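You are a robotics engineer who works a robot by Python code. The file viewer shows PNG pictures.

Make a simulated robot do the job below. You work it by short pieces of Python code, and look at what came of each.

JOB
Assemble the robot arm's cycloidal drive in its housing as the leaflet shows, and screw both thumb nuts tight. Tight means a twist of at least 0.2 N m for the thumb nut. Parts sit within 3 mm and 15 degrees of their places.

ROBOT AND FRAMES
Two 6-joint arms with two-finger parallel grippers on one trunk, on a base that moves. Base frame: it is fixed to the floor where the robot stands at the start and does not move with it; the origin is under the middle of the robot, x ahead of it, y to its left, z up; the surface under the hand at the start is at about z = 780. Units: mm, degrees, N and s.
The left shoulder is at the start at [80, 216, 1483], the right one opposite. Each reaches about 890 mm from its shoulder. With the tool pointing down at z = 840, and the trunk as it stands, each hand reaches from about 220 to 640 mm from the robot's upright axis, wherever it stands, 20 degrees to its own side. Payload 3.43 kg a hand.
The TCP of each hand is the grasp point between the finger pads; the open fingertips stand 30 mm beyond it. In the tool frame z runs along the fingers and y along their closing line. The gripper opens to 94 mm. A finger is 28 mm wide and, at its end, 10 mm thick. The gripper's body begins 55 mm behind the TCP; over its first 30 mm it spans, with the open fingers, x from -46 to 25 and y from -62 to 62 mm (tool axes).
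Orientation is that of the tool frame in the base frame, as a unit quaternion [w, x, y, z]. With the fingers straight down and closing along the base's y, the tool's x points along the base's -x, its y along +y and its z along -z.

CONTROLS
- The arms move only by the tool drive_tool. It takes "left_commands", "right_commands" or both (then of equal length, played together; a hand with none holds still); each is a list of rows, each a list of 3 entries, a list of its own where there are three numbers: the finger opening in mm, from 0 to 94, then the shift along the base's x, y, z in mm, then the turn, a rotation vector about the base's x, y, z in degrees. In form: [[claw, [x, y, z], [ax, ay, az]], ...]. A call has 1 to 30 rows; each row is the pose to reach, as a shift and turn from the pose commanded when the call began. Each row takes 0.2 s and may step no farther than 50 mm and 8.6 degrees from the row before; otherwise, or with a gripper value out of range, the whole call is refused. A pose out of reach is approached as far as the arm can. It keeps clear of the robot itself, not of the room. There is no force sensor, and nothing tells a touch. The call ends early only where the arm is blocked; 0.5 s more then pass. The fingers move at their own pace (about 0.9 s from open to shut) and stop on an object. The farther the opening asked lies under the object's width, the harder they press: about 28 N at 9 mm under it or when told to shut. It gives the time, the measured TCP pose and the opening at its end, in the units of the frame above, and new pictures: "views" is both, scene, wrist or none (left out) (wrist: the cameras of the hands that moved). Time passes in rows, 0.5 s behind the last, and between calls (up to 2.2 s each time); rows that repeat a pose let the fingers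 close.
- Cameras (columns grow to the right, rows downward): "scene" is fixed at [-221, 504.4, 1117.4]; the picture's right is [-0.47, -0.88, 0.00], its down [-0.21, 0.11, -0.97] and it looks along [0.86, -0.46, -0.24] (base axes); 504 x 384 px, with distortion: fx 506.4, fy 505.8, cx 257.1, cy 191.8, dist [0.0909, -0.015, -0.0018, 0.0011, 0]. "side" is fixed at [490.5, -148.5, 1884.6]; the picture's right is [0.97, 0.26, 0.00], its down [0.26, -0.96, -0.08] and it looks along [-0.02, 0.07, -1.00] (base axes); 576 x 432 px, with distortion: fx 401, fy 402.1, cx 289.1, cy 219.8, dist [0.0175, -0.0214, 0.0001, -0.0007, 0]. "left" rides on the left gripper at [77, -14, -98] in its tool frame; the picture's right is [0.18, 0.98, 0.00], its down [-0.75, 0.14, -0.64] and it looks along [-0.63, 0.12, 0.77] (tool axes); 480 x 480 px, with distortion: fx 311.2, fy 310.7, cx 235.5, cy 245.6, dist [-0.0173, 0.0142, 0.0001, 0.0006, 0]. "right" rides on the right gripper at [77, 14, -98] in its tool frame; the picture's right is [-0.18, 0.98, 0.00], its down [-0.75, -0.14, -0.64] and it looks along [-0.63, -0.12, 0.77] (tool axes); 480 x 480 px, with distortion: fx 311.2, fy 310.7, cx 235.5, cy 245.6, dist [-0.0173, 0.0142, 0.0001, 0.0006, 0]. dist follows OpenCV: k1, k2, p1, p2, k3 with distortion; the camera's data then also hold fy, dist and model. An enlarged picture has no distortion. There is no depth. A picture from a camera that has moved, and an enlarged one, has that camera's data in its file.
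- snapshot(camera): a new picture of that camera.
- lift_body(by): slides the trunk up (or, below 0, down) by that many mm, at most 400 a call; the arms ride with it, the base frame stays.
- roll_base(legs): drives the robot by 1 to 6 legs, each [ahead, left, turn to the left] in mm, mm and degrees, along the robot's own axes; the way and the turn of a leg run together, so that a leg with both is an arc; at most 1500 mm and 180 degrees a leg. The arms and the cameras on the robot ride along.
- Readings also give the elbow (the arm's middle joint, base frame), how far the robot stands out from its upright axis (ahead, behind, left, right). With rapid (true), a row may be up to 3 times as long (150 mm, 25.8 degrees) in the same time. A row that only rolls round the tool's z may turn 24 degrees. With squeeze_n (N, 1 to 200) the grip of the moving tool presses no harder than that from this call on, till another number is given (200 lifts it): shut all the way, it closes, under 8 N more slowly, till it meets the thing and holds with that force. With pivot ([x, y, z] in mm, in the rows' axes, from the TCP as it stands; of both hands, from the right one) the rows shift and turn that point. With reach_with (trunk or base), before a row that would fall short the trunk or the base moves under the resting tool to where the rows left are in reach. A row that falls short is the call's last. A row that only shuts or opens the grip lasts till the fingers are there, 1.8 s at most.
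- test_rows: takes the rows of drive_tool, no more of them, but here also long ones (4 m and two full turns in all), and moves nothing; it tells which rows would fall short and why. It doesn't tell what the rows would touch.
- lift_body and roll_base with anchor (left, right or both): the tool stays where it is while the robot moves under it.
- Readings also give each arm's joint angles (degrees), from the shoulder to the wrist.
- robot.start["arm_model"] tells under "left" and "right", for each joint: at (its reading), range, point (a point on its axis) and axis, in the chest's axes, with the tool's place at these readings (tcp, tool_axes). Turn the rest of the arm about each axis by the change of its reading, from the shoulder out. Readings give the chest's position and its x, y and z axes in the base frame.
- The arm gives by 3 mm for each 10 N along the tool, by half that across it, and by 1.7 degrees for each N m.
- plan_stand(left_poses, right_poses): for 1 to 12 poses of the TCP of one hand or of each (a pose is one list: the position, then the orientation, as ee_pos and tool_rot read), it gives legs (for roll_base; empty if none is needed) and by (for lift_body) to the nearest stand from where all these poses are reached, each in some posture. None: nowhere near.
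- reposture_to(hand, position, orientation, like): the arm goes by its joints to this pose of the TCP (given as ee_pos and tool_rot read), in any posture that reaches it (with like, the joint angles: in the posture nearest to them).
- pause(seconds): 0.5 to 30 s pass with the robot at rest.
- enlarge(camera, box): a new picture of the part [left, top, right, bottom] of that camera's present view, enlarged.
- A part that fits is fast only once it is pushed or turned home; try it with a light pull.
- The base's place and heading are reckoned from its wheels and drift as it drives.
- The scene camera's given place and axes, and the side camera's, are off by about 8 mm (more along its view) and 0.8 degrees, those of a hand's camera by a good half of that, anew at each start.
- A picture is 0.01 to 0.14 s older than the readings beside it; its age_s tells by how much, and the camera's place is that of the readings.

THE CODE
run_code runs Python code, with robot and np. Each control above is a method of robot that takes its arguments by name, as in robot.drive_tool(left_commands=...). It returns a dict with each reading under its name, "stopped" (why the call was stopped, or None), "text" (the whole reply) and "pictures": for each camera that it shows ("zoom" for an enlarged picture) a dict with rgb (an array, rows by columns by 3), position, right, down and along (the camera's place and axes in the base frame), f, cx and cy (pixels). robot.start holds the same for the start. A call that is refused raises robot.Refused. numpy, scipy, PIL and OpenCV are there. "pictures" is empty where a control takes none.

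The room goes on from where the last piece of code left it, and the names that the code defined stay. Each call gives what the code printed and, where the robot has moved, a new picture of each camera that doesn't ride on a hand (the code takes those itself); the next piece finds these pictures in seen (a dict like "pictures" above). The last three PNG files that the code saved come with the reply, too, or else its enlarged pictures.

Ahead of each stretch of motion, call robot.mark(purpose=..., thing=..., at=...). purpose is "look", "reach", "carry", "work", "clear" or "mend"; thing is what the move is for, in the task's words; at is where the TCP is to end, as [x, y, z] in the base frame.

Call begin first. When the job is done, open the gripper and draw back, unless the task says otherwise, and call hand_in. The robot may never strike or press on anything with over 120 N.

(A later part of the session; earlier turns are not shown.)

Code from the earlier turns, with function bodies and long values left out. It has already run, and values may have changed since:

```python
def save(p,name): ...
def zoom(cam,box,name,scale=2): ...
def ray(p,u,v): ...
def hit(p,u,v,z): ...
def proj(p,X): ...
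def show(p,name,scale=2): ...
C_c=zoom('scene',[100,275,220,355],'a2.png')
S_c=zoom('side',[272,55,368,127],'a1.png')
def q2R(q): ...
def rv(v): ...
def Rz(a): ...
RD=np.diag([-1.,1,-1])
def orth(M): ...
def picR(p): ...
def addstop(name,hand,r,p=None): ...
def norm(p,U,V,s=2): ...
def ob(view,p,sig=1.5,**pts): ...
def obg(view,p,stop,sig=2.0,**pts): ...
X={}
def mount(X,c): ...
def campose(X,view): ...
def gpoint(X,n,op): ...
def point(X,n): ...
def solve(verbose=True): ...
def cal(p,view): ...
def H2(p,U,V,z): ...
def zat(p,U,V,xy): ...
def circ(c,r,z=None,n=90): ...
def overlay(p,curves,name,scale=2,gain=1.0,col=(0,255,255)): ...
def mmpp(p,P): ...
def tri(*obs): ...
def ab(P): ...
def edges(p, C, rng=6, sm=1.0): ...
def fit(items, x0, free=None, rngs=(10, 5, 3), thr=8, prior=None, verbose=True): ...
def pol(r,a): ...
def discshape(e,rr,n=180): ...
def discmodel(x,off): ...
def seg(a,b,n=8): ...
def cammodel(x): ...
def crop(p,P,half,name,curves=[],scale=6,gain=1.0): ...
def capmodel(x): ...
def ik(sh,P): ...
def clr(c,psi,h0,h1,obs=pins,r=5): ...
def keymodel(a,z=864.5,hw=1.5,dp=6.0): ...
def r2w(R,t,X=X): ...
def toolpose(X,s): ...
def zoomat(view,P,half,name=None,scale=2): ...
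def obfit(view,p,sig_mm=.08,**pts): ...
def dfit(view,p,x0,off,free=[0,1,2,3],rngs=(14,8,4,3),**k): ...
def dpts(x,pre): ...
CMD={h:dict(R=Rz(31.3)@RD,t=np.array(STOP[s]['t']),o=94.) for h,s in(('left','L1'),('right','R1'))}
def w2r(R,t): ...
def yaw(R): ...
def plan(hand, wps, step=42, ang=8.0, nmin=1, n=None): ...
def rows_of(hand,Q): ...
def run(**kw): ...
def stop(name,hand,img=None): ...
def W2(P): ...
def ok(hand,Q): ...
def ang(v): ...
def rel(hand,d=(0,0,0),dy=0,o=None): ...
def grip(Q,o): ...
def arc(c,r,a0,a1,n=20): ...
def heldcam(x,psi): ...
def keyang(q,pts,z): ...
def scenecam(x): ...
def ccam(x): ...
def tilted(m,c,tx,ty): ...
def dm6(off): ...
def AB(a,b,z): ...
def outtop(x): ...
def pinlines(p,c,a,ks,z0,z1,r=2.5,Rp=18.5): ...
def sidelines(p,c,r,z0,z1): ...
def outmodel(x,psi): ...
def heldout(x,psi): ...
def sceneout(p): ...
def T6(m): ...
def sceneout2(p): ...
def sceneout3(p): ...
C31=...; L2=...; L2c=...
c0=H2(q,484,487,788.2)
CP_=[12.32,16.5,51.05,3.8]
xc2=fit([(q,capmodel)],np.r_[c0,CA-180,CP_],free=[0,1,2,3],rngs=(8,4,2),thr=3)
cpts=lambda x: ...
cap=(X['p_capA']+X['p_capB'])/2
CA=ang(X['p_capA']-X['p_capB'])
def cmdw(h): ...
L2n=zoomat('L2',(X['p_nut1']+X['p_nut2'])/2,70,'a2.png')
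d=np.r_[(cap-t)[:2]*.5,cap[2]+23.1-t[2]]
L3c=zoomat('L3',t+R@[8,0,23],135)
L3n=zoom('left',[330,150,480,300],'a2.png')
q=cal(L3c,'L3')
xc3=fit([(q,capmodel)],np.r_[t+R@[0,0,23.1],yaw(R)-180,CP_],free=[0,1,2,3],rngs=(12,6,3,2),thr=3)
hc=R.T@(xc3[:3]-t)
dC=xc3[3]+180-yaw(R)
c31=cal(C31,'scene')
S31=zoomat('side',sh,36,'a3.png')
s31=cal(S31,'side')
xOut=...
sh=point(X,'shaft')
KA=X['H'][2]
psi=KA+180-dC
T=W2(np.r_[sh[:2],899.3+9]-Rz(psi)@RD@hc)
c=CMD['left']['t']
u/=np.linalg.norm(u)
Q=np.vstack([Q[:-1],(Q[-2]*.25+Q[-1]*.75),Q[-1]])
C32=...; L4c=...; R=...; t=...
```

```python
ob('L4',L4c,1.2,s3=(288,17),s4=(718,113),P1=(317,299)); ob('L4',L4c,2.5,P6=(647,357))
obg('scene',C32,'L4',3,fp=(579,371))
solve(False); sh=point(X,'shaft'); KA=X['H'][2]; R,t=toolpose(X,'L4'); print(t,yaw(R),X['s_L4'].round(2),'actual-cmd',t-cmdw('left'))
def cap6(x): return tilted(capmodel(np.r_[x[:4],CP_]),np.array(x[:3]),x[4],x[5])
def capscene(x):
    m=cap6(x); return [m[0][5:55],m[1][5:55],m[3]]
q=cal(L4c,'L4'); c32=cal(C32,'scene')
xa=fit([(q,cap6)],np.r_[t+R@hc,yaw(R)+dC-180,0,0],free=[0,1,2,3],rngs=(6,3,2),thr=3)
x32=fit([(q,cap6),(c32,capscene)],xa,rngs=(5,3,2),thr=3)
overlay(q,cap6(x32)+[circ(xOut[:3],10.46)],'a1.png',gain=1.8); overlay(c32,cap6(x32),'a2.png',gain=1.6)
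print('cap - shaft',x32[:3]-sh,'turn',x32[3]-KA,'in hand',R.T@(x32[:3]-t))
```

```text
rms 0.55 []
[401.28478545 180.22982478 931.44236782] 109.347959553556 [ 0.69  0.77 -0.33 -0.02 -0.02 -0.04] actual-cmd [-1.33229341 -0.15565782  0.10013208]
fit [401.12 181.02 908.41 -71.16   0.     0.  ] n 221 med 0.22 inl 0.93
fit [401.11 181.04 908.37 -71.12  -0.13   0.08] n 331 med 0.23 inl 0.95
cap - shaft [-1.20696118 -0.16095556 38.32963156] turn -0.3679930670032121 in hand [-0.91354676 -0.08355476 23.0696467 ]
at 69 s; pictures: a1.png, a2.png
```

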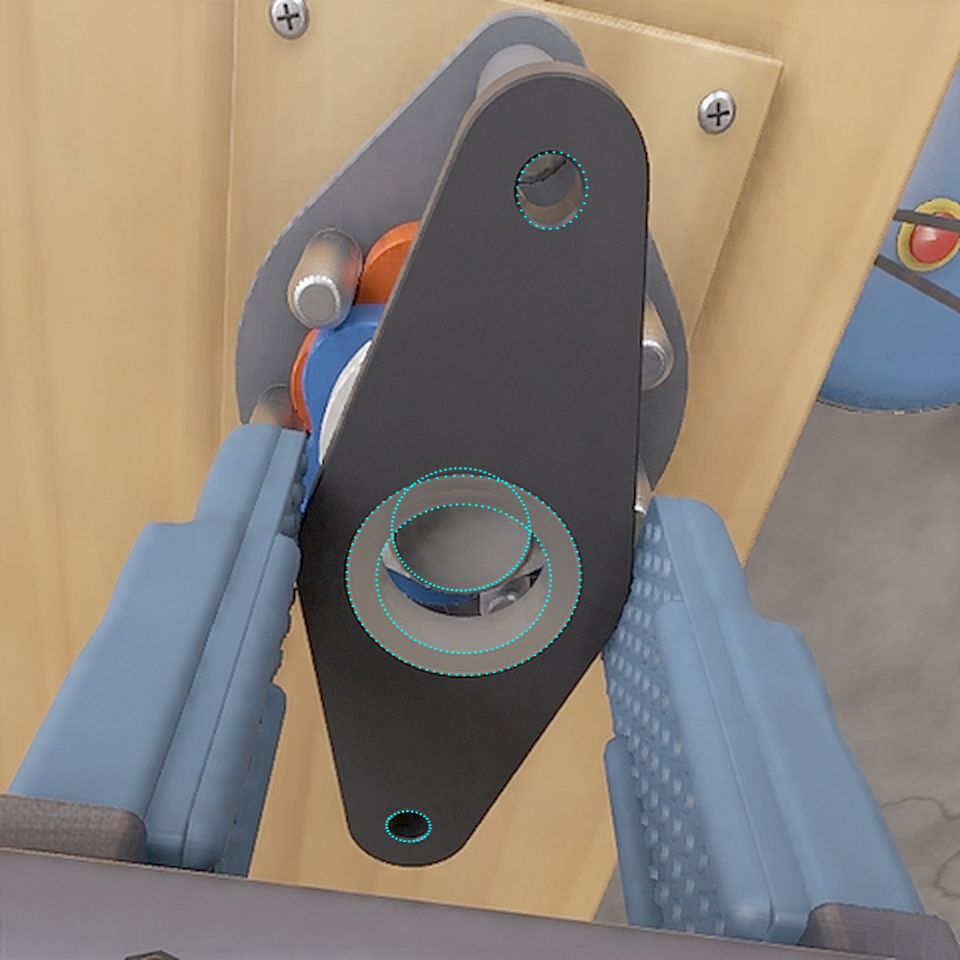

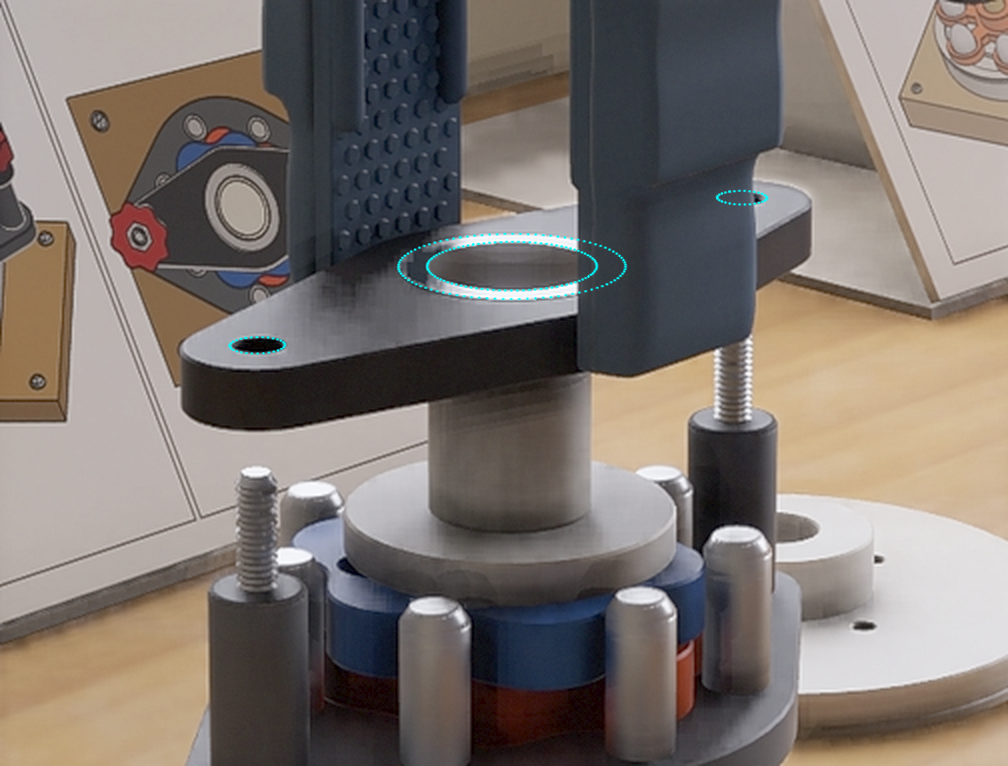

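```python
Q=plan('left',[rel('left',[.85,.1,-3],.2),rel('left',[.85,.1,-8.8],.2)],step=3)
run(left=Q); L5=stop('L5','left'); R,t=toolpose(X,'L5')
L5c=zoomat('L5',t+R@[14,0,28],160,'a1.png'); C33=zoomat('scene',sh+[0,0,14],38,'a3.png'); L5b=zoomat('L5',point(X,'stB')+[0,0,8],40,'a2.png')
```

```text
left n 3 t 69.4 cmd [402.12 180.76 922.54 109.62  38.  ] err [ 0.2 -0.7 -0.2] [-0.13 -0.19 -0.24] open 46.9 J [-30.2, 4.2, 0.0, 99.6, 0.2, -103.7, 108.4] trunk 1447.3
L5 cam-vs-reading [-3.    2.2  -0.45] [-0.13  0.13 -0.  ]
at 70 s; pictures: scene, side, a1.png, a3.png, a2.png
```

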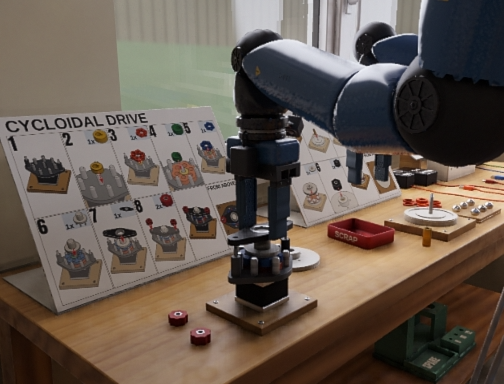

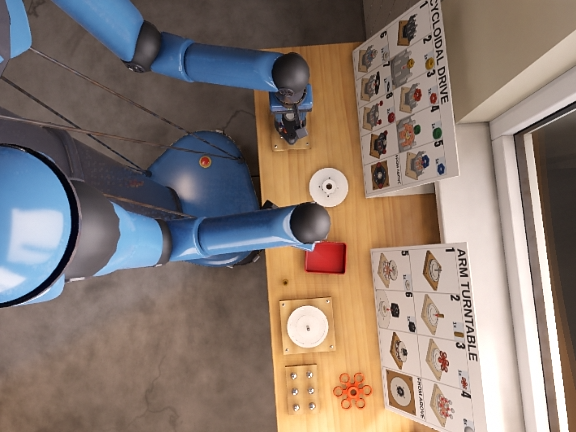

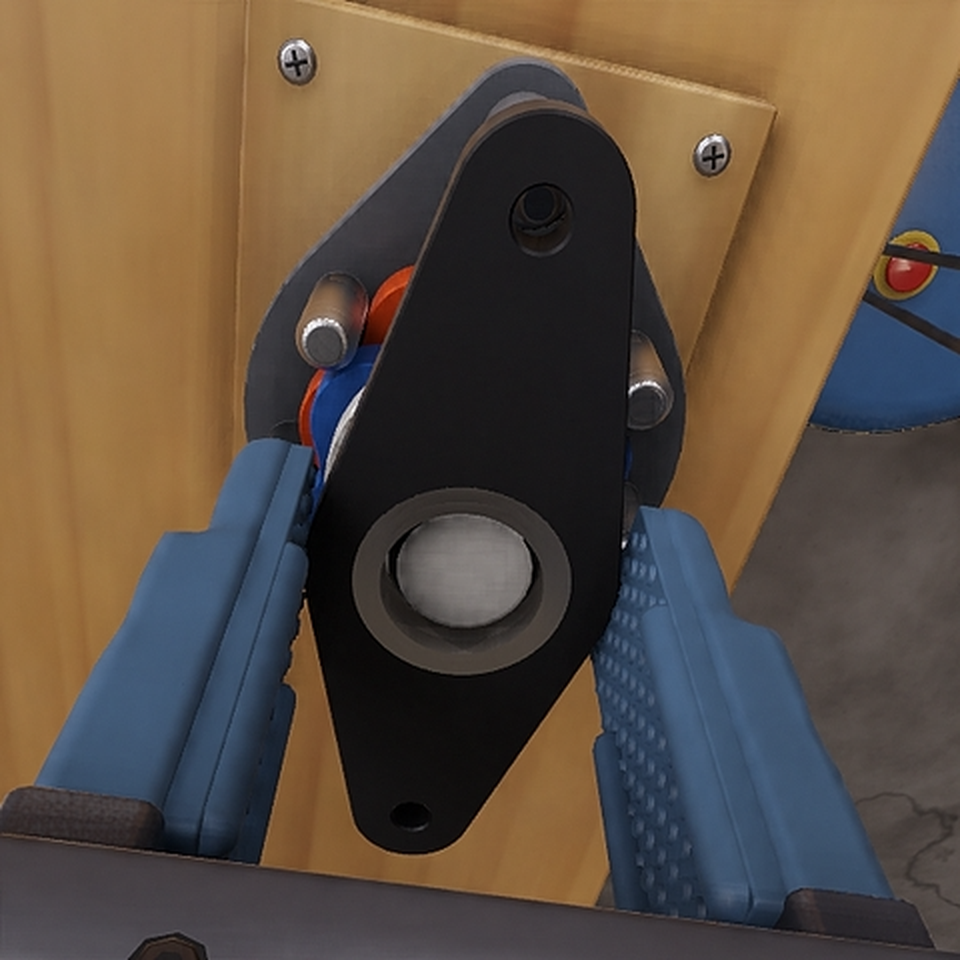

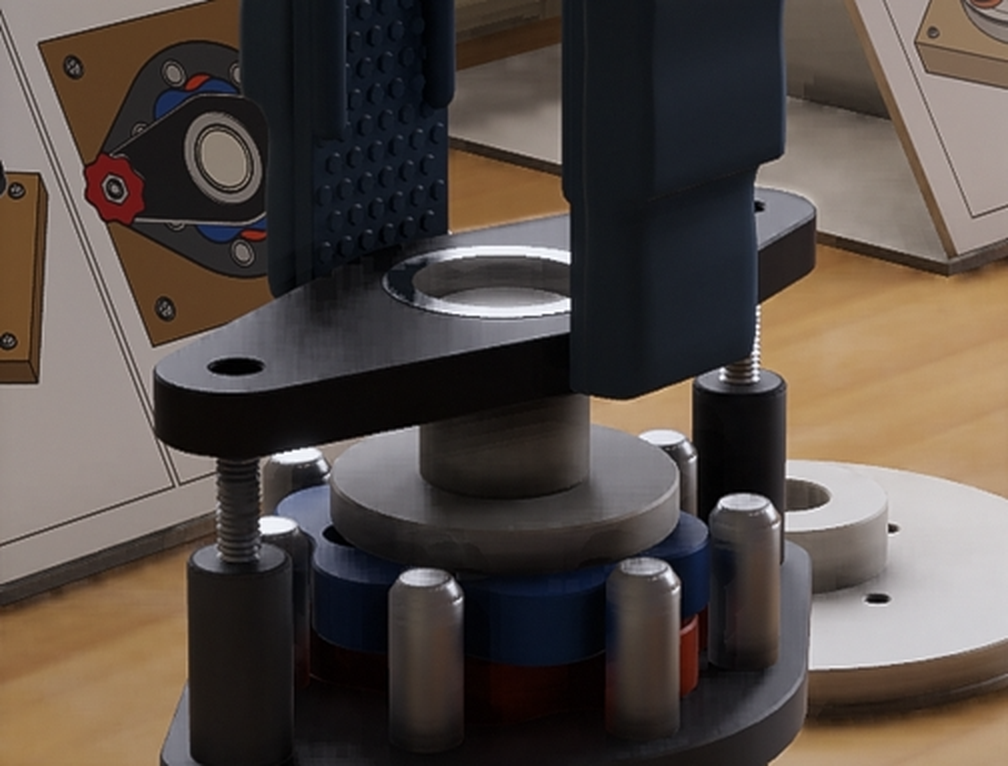

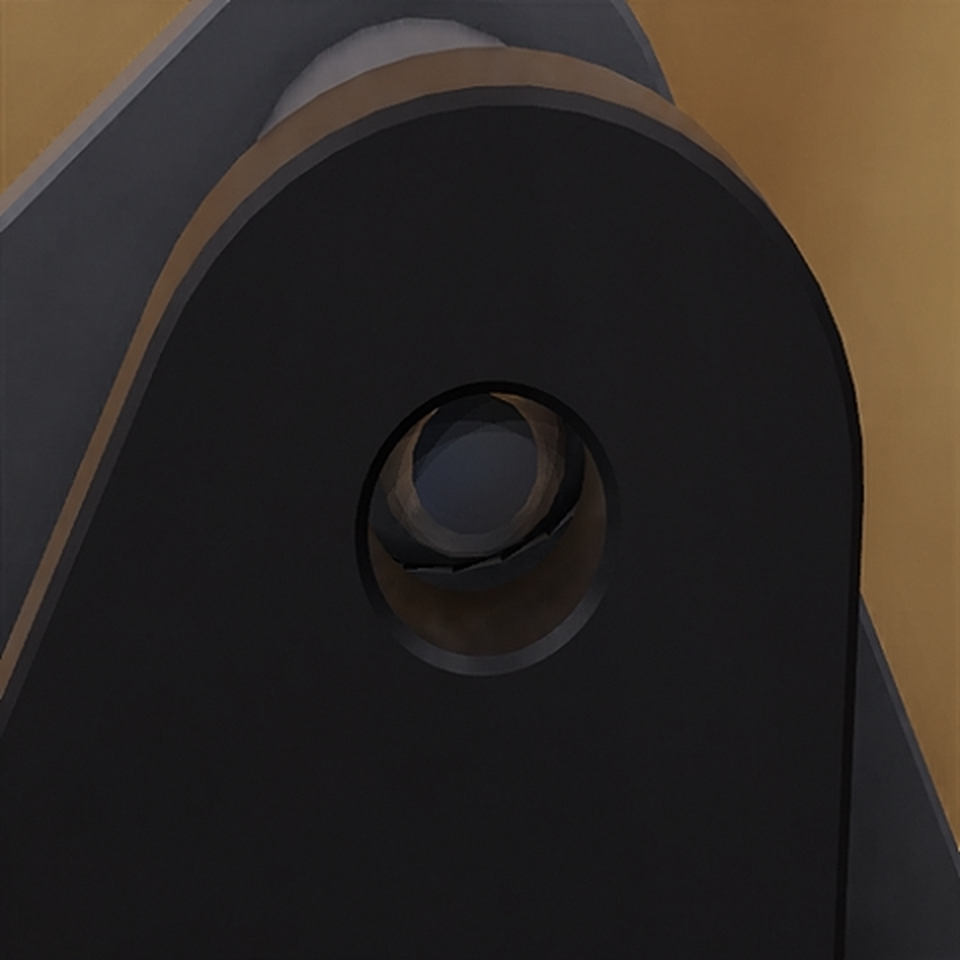

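```python
ob('L5',L5c,1.2,s3=(296,62),s4=(712,156),P1=(324,343)); ob('L5',L5c,2,P6=(646,405)); ob('L5',L5b,4,stB=(475,468))
solve(False); sh=point(X,'shaft'); KA=X['H'][2]; R,t=toolpose(X,'L5')
q=cal(L5c,'L5'); c33=cal(C33,'scene')
x33=fit([(q,cap6),(c33,capscene)],np.r_[t+R@hc,yaw(R)+dC-180,0,0],rngs=(5,3,2),thr=3)
eA=(x33[:3]-pol(51,x33[3])-point(X,'stA')); eB=(x33[:3]+pol(51,x33[3])-point(X,'stB')); print(eA,eB,t-cmdw('left'))
if max(np.hypot(*eA[:2]),np.hypot(*eB[:2]))<.7:
    e=-(eA+eB)/2*[1,1,0]*.7; dz=881.4-x33[2]
    run(left=plan('left',[rel('left',e+[0,0,-2]),rel('left',e+[0,0,dz])],step=4))
    L6=stop('L6','left'); R,t=toolpose(X,'L6'); L6c=zoomat('L6',t+R@[14,0,28],160,'a1.png'); C34=zoomat('scene',sh+[0,0,8],38,'a3.png')
```

```text
rms 0.56 [('R28', 'P4', [2.5, 0.3])]
fit [402.68 181.14 899.23 -70.63  -0.01   0.08] n 314 med 0.2 inl 0.95
[ 0.20388766 -0.15560995  9.66832996] [ 0.42547966 -0.06119109  9.66832996] [-0.84605665 -0.02067221 -0.42619007]
left n 5 t 70.7 cmd [401.9  180.83 904.71 109.62  38.  ] err [-0.4 -0.2  1.3] [-0.13 -0.19 -0.24] open 46.9 J [-30.2, 3.8, 0.0, 96.8, 0.2, -100.5, 108.4] trunk 1447.4
L6 cam-vs-reading [-1.87  1.6  -0.62] [-0.03  0.15 -0.05]
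at 71 s; pictures: scene, side, a1.png, a3.png
```

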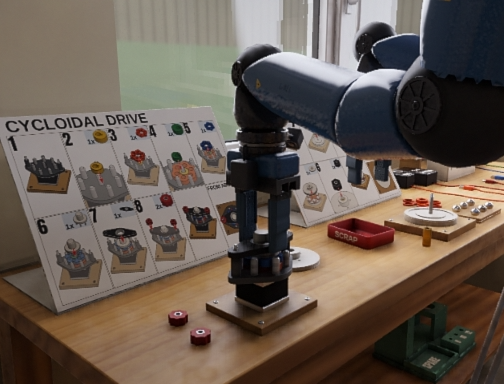

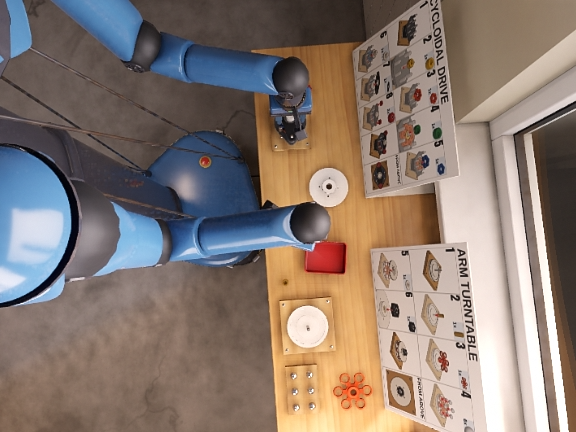

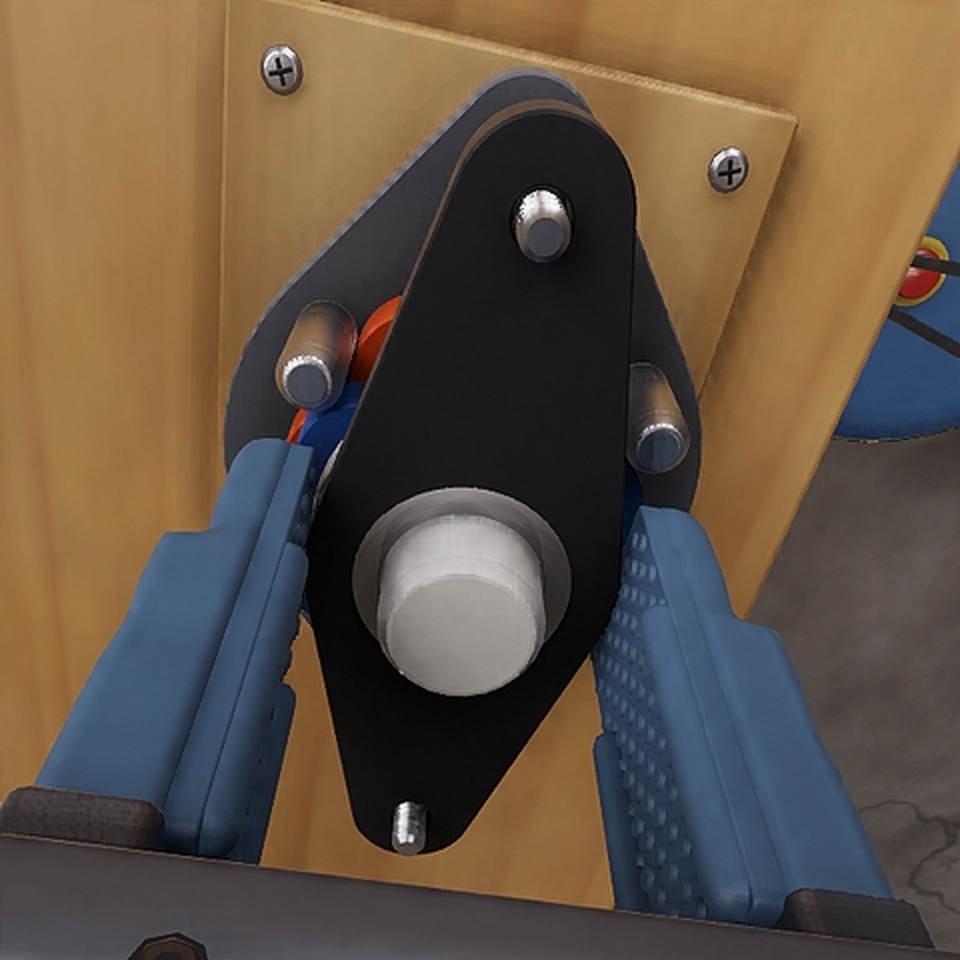

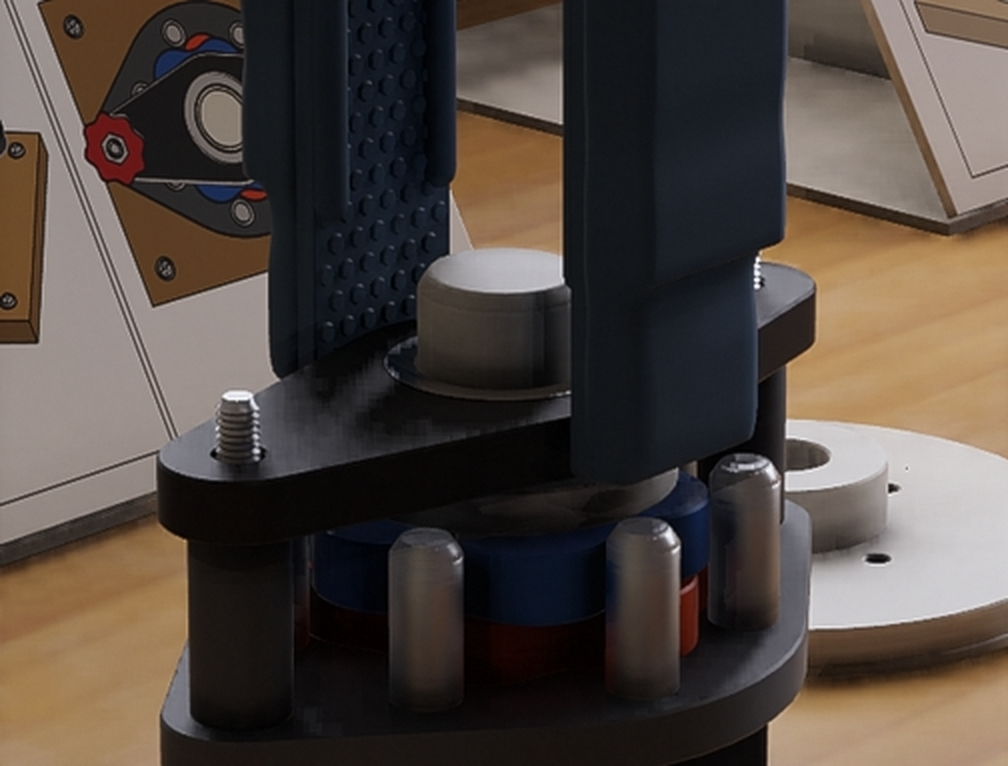

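```python
robot.mark(purpose='clear',thing='cap',at=[402,181,932])
run(left=np.array([np.r_[CMD['left']['t'],CMD['left']['yaw'],53]]))
C35=zoomat('scene',sh+[0,0,8],38); c35=cal(C35,'scene'); x35=fit([(c35,capscene)],np.r_[sh[:2],881.8,KA,0,0],free=[2],rngs=(5,3,2),thr=3)
def nutshape(r0,r1,n=160):
    a=np.linspace(0,2*np.pi,n+1); r=r0+r1*np.cos(8*a); return np.stack([r*np.cos(a),r*np.sin(a),0*a],1)
def nutmodel(x): return [np.array(x[:3])+nutshape(x[4],x[5])@Rz(x[3]).T,circ(np.array(x[:3])+[0,0,.3],x[6],n=30)]
NUT={}
for n,lo in(('nut1',L2n),('nut2',L3n)):
    P=X['p_'+n]-[0,0,.3]; best=None; s31=cal(S31,'side'); cc=cal(C_c,'scene'); sc=cal(S_c,'side')
    for a in range(0,45,3):
        m=nutmodel(np.r_[P,a,12,.75,3.1])[0]; sc_=sum(edges(p,m,1)[2].sum() for p in(sc,cc))
        if best is None or sc_>best[0]: best=(sc_,a)
    NUT[n]=fit([(sc,nutmodel),(cc,nutmodel)],np.r_[P,best[1],12,.75,3.1],rngs=(3,2,2),thr=5)
overlay(cal(L2n,'L2'),nutmodel(NUT['nut1'])+nutmodel(NUT['nut2']),'a1.png'); overlay(cc,nutmodel(NUT['nut1'])+nutmodel(NUT['nut2']),'a2.png')
p=zoom('scene',[190,110,330,220],'a3.png')
```

```text
left n 1 t 71.8 cmd [401.9  180.83 904.71 109.62  53.  ] err [-1.  -0.1 -0.5] [-0.2  -0.28 -0.24] open 53.1 J [-30.3, 3.6, 0.0, 96.7, 0.2, -100.2, 108.4] trunk 1447.3
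fit [402.36 181.24 881.65 -70.76   0.     0.  ] n 99 med 0.23 inl 0.91
fit [358.62 291.63 791.1    2.88  12.4    0.86   3.2 ] n 370 med 0.27 inl 0.92
fit [418.79 301.2  791.21  17.87  12.36   0.86   3.18] n 357 med 0.25 inl 0.95
at 72 s; pictures: scene, side, a1.png, a2.png, a3.png
```

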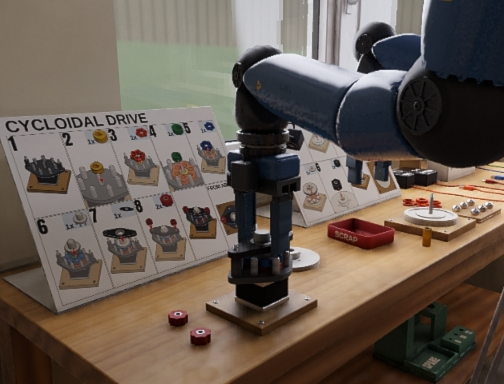

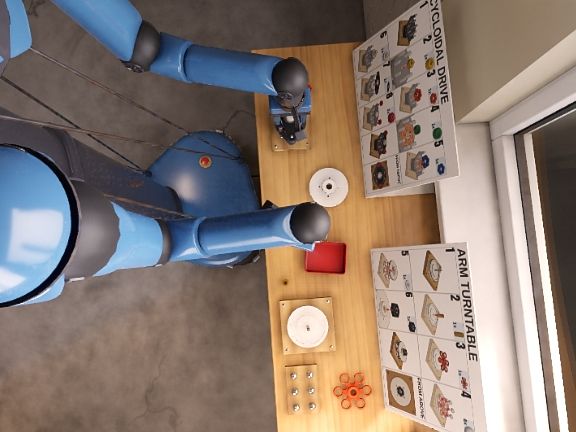

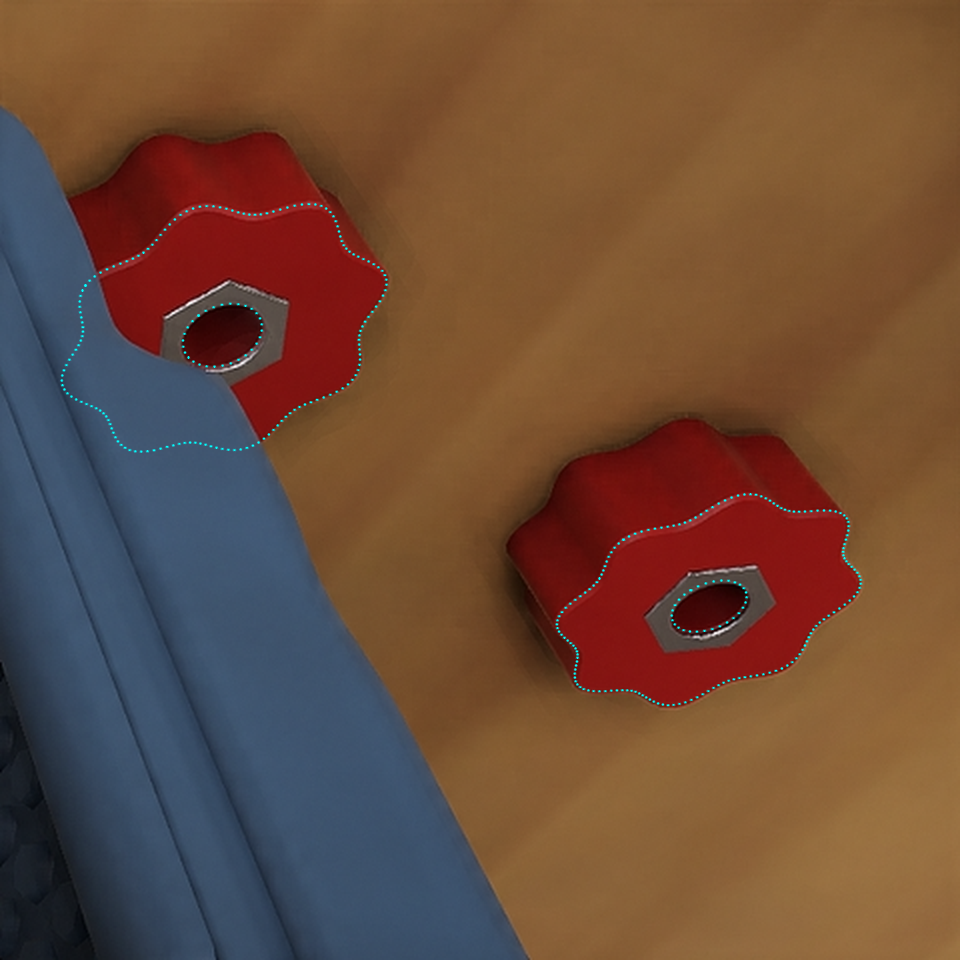

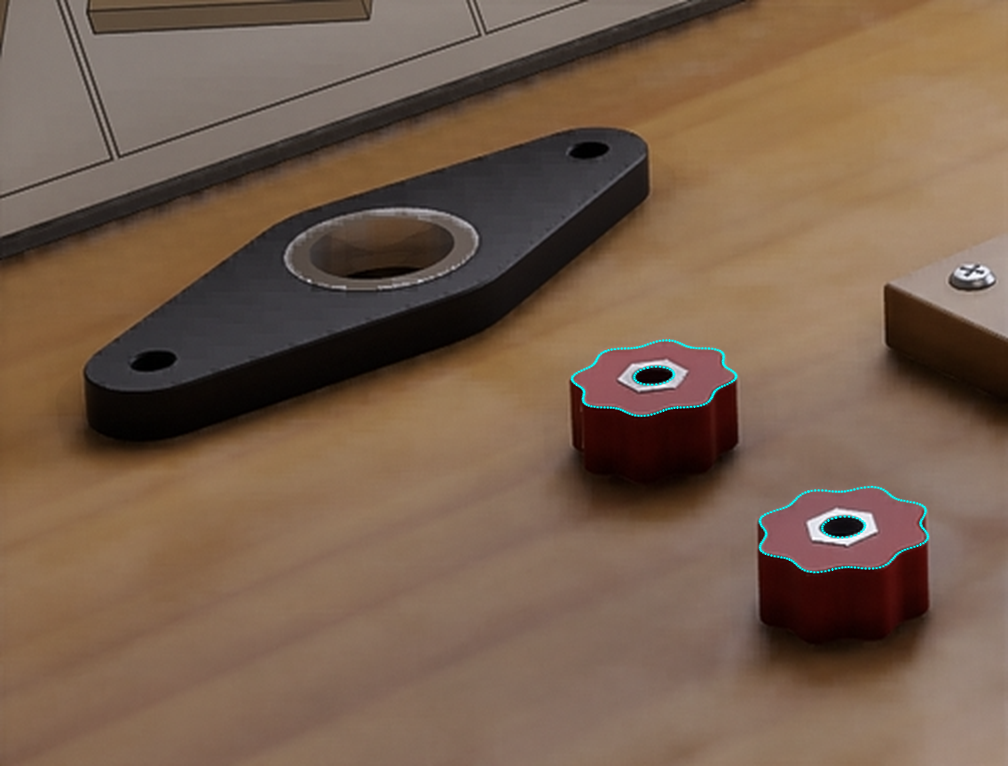

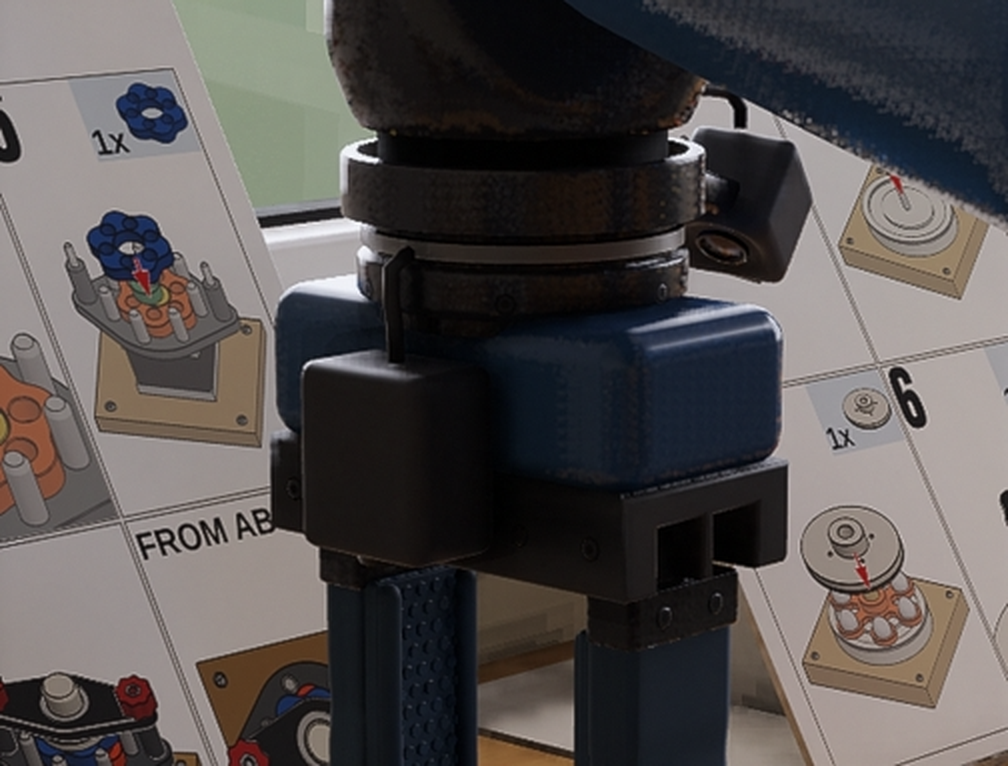

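```python
NP_=[12.38,.86,3.2]
n2=NUT['nut2']; c=CMD['left']['t']; T=W2(np.r_[n2[:2],846])+[.7,0,0]; pn=n2[3]+22.5+90
Q=plan('left',[(c+[0,0,22],109.6,53),(np.r_[c[:2]+[4,22],934],112,50),(np.r_[c[:2]+[20,85],928],124,41),(np.r_[T[:2]+[3,0],890],pn,38),(T,pn,37)],step=28)
print(Q.round(0))
if ok('left',Q):
    robot.mark(purpose='reach',thing='thumb nut',at=[float(T[0]),float(T[1]),813])
    run(left=Q); L7=stop('L7','left','a1.png'); R,t=toolpose(X,'L7'); L7n=zoomat('L7',n2[:3],45); q=cal(L7n,'L7')
    xn=fit([(q,nutmodel)],np.r_[n2[:4],NP_],free=[0,1,3],rngs=(18,10,5,3),thr=4); overlay(q,nutmodel(xn),'a2.png'); print(R.T@(xn[:3]-t),xn[3]+112.5-yaw(R),t-cmdw('left'))
    C36=zoomat('scene',sh+[0,0,8],38,'a3.png')
```

```text
[[402. 181. 924. 110.  53.]
 [405. 200. 934. 112.  50.]
 [414. 229. 933. 117.  46.]
 [421. 260. 929. 123.  42.]
 [422. 287. 915. 128.  39.]
 [421. 301. 889. 130.  38.]
 [420. 301. 866. 130.  37.]
 [418. 301. 846. 130.  37.]]
every row is in reach
left n 8 t 74.6 cmd [418.03 301.48 846.   130.37  37.  ] err [ 0.4  0.2 -0.2] [ 0.15  0.06 -0.06] open 37.2 J [-13.5, 10.2, 0.0, 78.3, -0.1, -88.5, 112.6] trunk 1447.3
L7 cam-vs-reading [-2.68  0.97  0.26] [-0.03  0.08 -0.09]
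fit [418.55 301.82 791.21  18.21  12.38   0.86   3.2 ] n 161 med 0.79 inl 0.57
[ 0.23733824  0.04914837 54.72102983] 0.446646652313774 [-0.96672094  0.70504328 -0.07129444]
at 75 s; pictures: scene, side, a1.png, a2.png, a3.png
```

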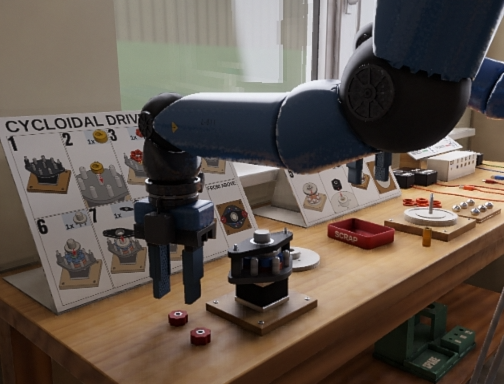

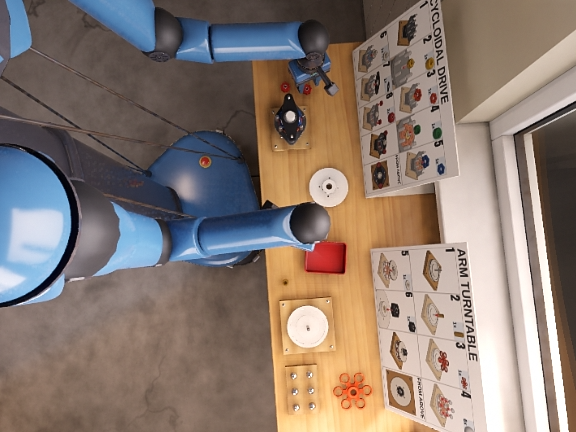

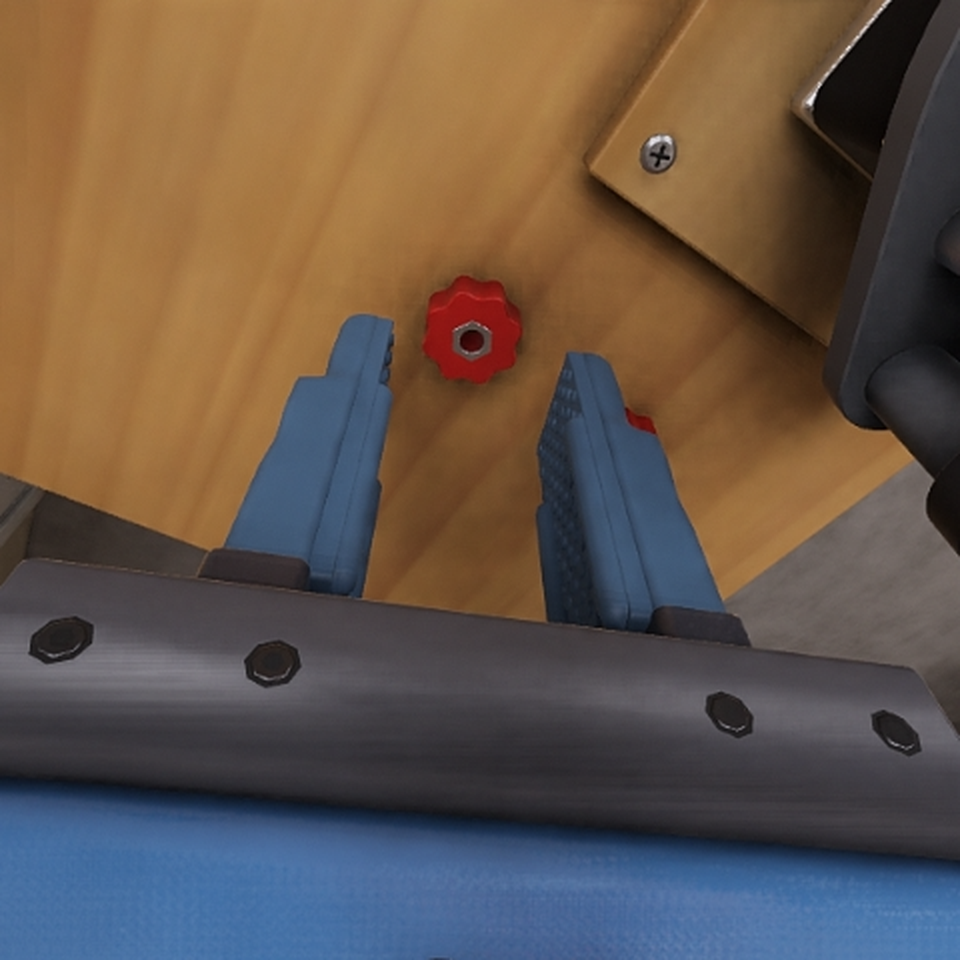

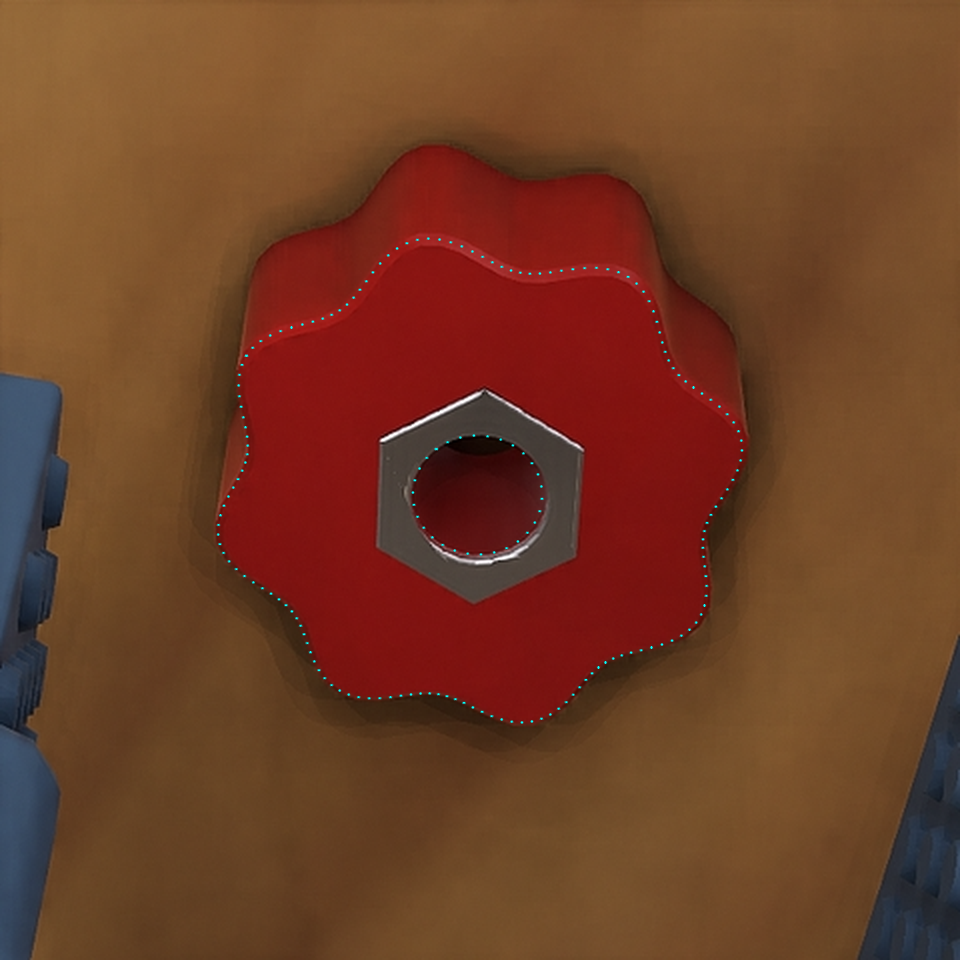

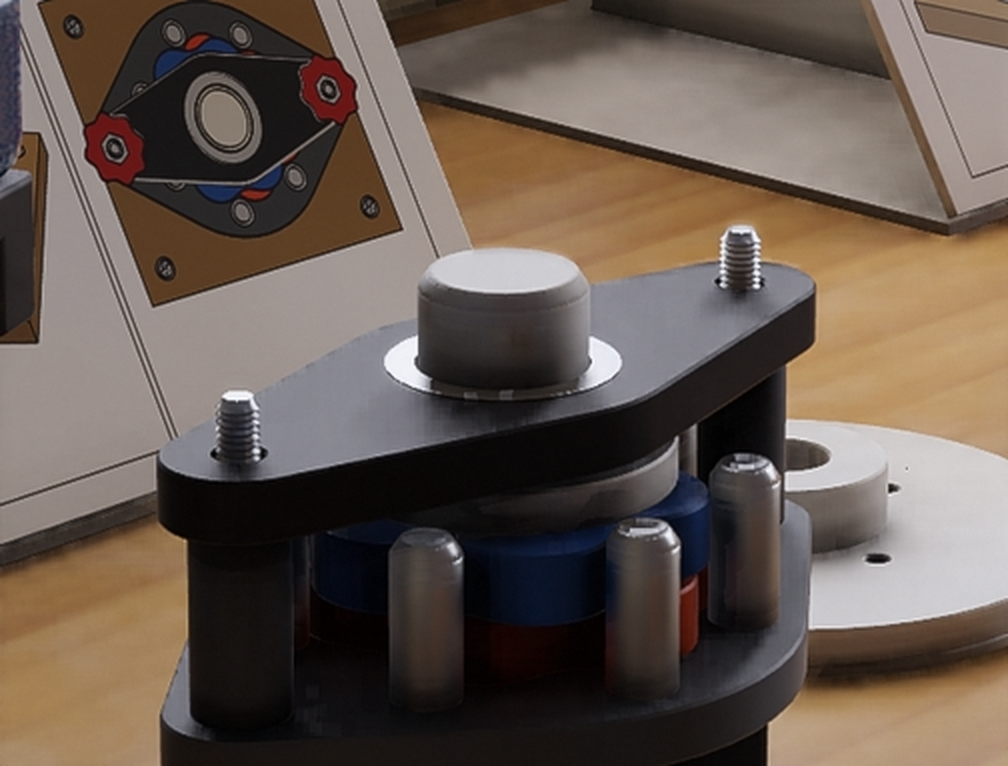

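```python
d=np.r_[(xn[:2]-t[:2])*.5,-33.2]
Q=grip(plan('left',[rel('left',d*[1,1,.5],.3,35),rel('left',d,.3,33)],step=13),16)
run(left=Q); L8=stop('L8','left'); R,t=toolpose(X,'L8'); L8n=zoomat('L8',t+R@[0,0,21.5],52); q=cal(L8n,'L8')
def heldnut(x,psi):
    s=nutshape(x[4],x[5])@Rz(x[3]).T; a=(np.degrees(np.arctan2(s[:,1],s[:,0]))-psi)%360; c=np.array(x[:3])
    i=np.argsort(a); s=s[i]; a=a[i]; k=np.r_[True,np.diff(a)>1e-6]; s=s[k]; a=a[k]
    return [c+s[(a>115)&(a<245)],c+np.vstack([s[a>310],s[a<50]]),circ(c+[0,0,.3],x[6],n=30)]
def nutfit(q,x0,psi,free=[0,1,3],rngs=(12,6,3,2),verbose=True):
    x=np.r_[x0[:4],NP_]
    for r_ in rngs:
        s=nutshape(x[4],x[5]); a=(np.degrees(np.arctan2(s[:,1],s[:,0]))+x[3]-psi)%360; idx=np.arange(160)
        i0=np.argmin(np.abs(a[:160]-180)); A=(i0+np.arange(-28,29))%160; B=(i0+80+np.arange(-20,21))%160
        m=lambda y:[np.array(y[:3])+s[A]@Rz(y[3]).T,np.array(y[:3])+s[B]@Rz(y[3]).T,circ(np.array(y[:3])+[0,0,.3],y[6],n=30)]
        x=fit([(q,m)],x,free=free,rngs=(r_,),thr=4,verbose=verbose and r_==rngs[-1])
    return x
xn=nutfit(q,np.r_[t+R@[0,0,21.5],yaw(R)-112.5],yaw(R)); overlay(q,nutmodel(xn),'a2.png',gain=1.4); hn=R.T@(xn[:3]-t); print(hn,xn[3]+112.5-yaw(R))
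C37=zoomat('scene',t-[0,0,15],32,'a3.png')
```

```text
left n 4 t 76.6 cmd [418.04 301.44 812.8  130.67  16.  ] err [-0.2 -0.5  1. ] [ 0.14  0.31 -0.06] open 23.8 J [-13.7, 11.4, 0.0, 70.7, -0.1, -82.2, 113.1] trunk 1447.3
L8 cam-vs-reading [-0.55  1.79 -0.17] [ 0.02 -0.23  0.02]
fit [418.16 302.67 792.22  19.    12.38   0.86   3.2 ] n 89 med 0.46 inl 0.88
[-1.32749826 -0.14332139 21.50558268] 0.8777403884026853
at 77 s; pictures: scene, side, a2.png, a3.png
```

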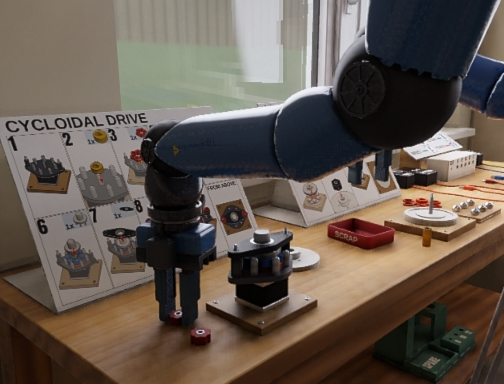

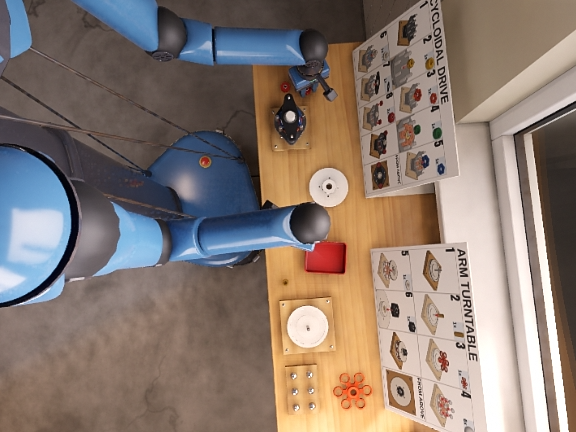

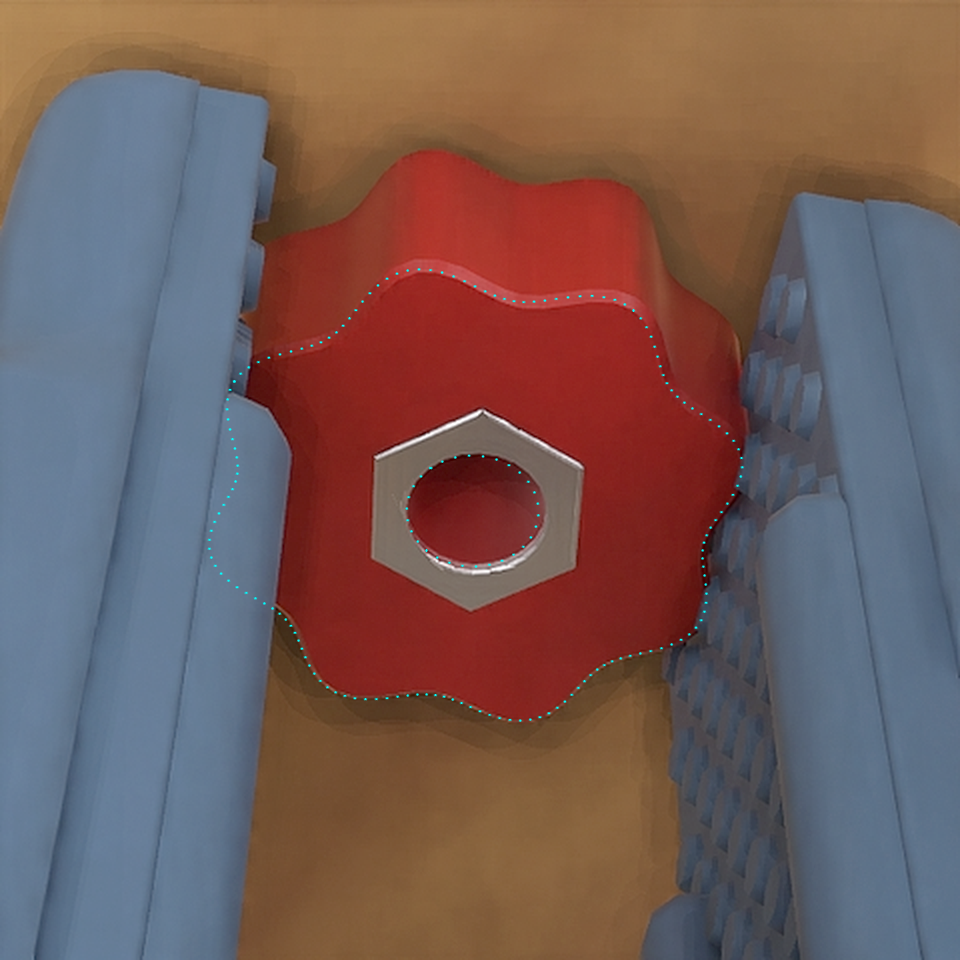

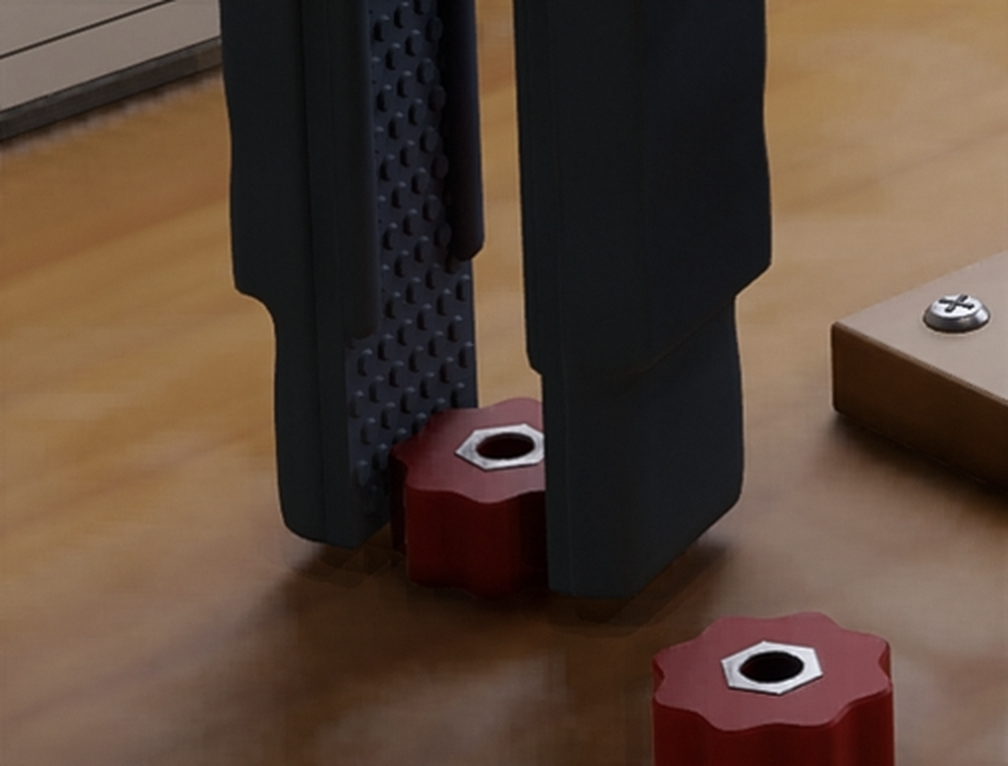

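```python
sB=point(X,'stB'); psi=154.; hn0=np.array([-1.0,0,22.]); T=W2(np.r_[sB[:2],sB[2]+3.5+12]-Rz(psi)@RD@hn0)+[.7,0,0]; c=CMD['left']['t']; u=(T-c)*[1,1,0]; u/=np.linalg.norm(u)
Q=plan('left',[(c+[0,0,45],131,16),(np.r_[(c+u*14)[:2]+[4,0],915],136,16),(np.r_[(c+u*65)[:2]+[4,0],942],143,16),(np.r_[(T-u*16)[:2],941],psi,16),(T,psi,16)],step=28)
Q=np.vstack([Q[:-1],(Q[-2]*.25+Q[-1]*.75),Q[-1]]); print(Q.round(0))
if ok('left',Q):
    robot.mark(purpose='carry',thing='thumb nut',at=[float(T[0]),float(T[1]),922])
    run(left=Q); L9=stop('L9','left','a1.png'); R,t=toolpose(X,'L9'); L9n=zoomat('L9',t+R@[0,0,21.5],52,'a2.png'); C38=zoomat('scene',sB+[-10,20,5],32,'a3.png')
```

```text
[[418. 301. 831. 131.  16.]
 [418. 301. 855. 131.  16.]
 [420. 298. 885. 133.  16.]
 [422. 288. 914. 136.  16.]
 [422. 264. 934. 140.  16.]
 [422. 230. 942. 144.  16.]
 [421. 198. 942. 149.  16.]
 [420. 168. 941. 153.  16.]
 [419. 147. 940. 154.  16.]
 [419. 136. 930. 154.  16.]
 [419. 133. 927. 154.  16.]]
every row is in reach
left n 11 t 79.3 cmd [419.3  132.93 927.06 154.    16.  ] err [-0.9 -1.1  0.1] [ 0.    0.   -0.35] open 23.8 J [-37.2, 7.3, 0.0, 96.4, 0.1, -103.7, 159.7] trunk 1447.3
L9 cam-vs-reading [-1.68  1.47 -1.23] [-0.07 -0.01  0.06]
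at 79 s; pictures: scene, side, a1.png, a2.png, a3.png
```

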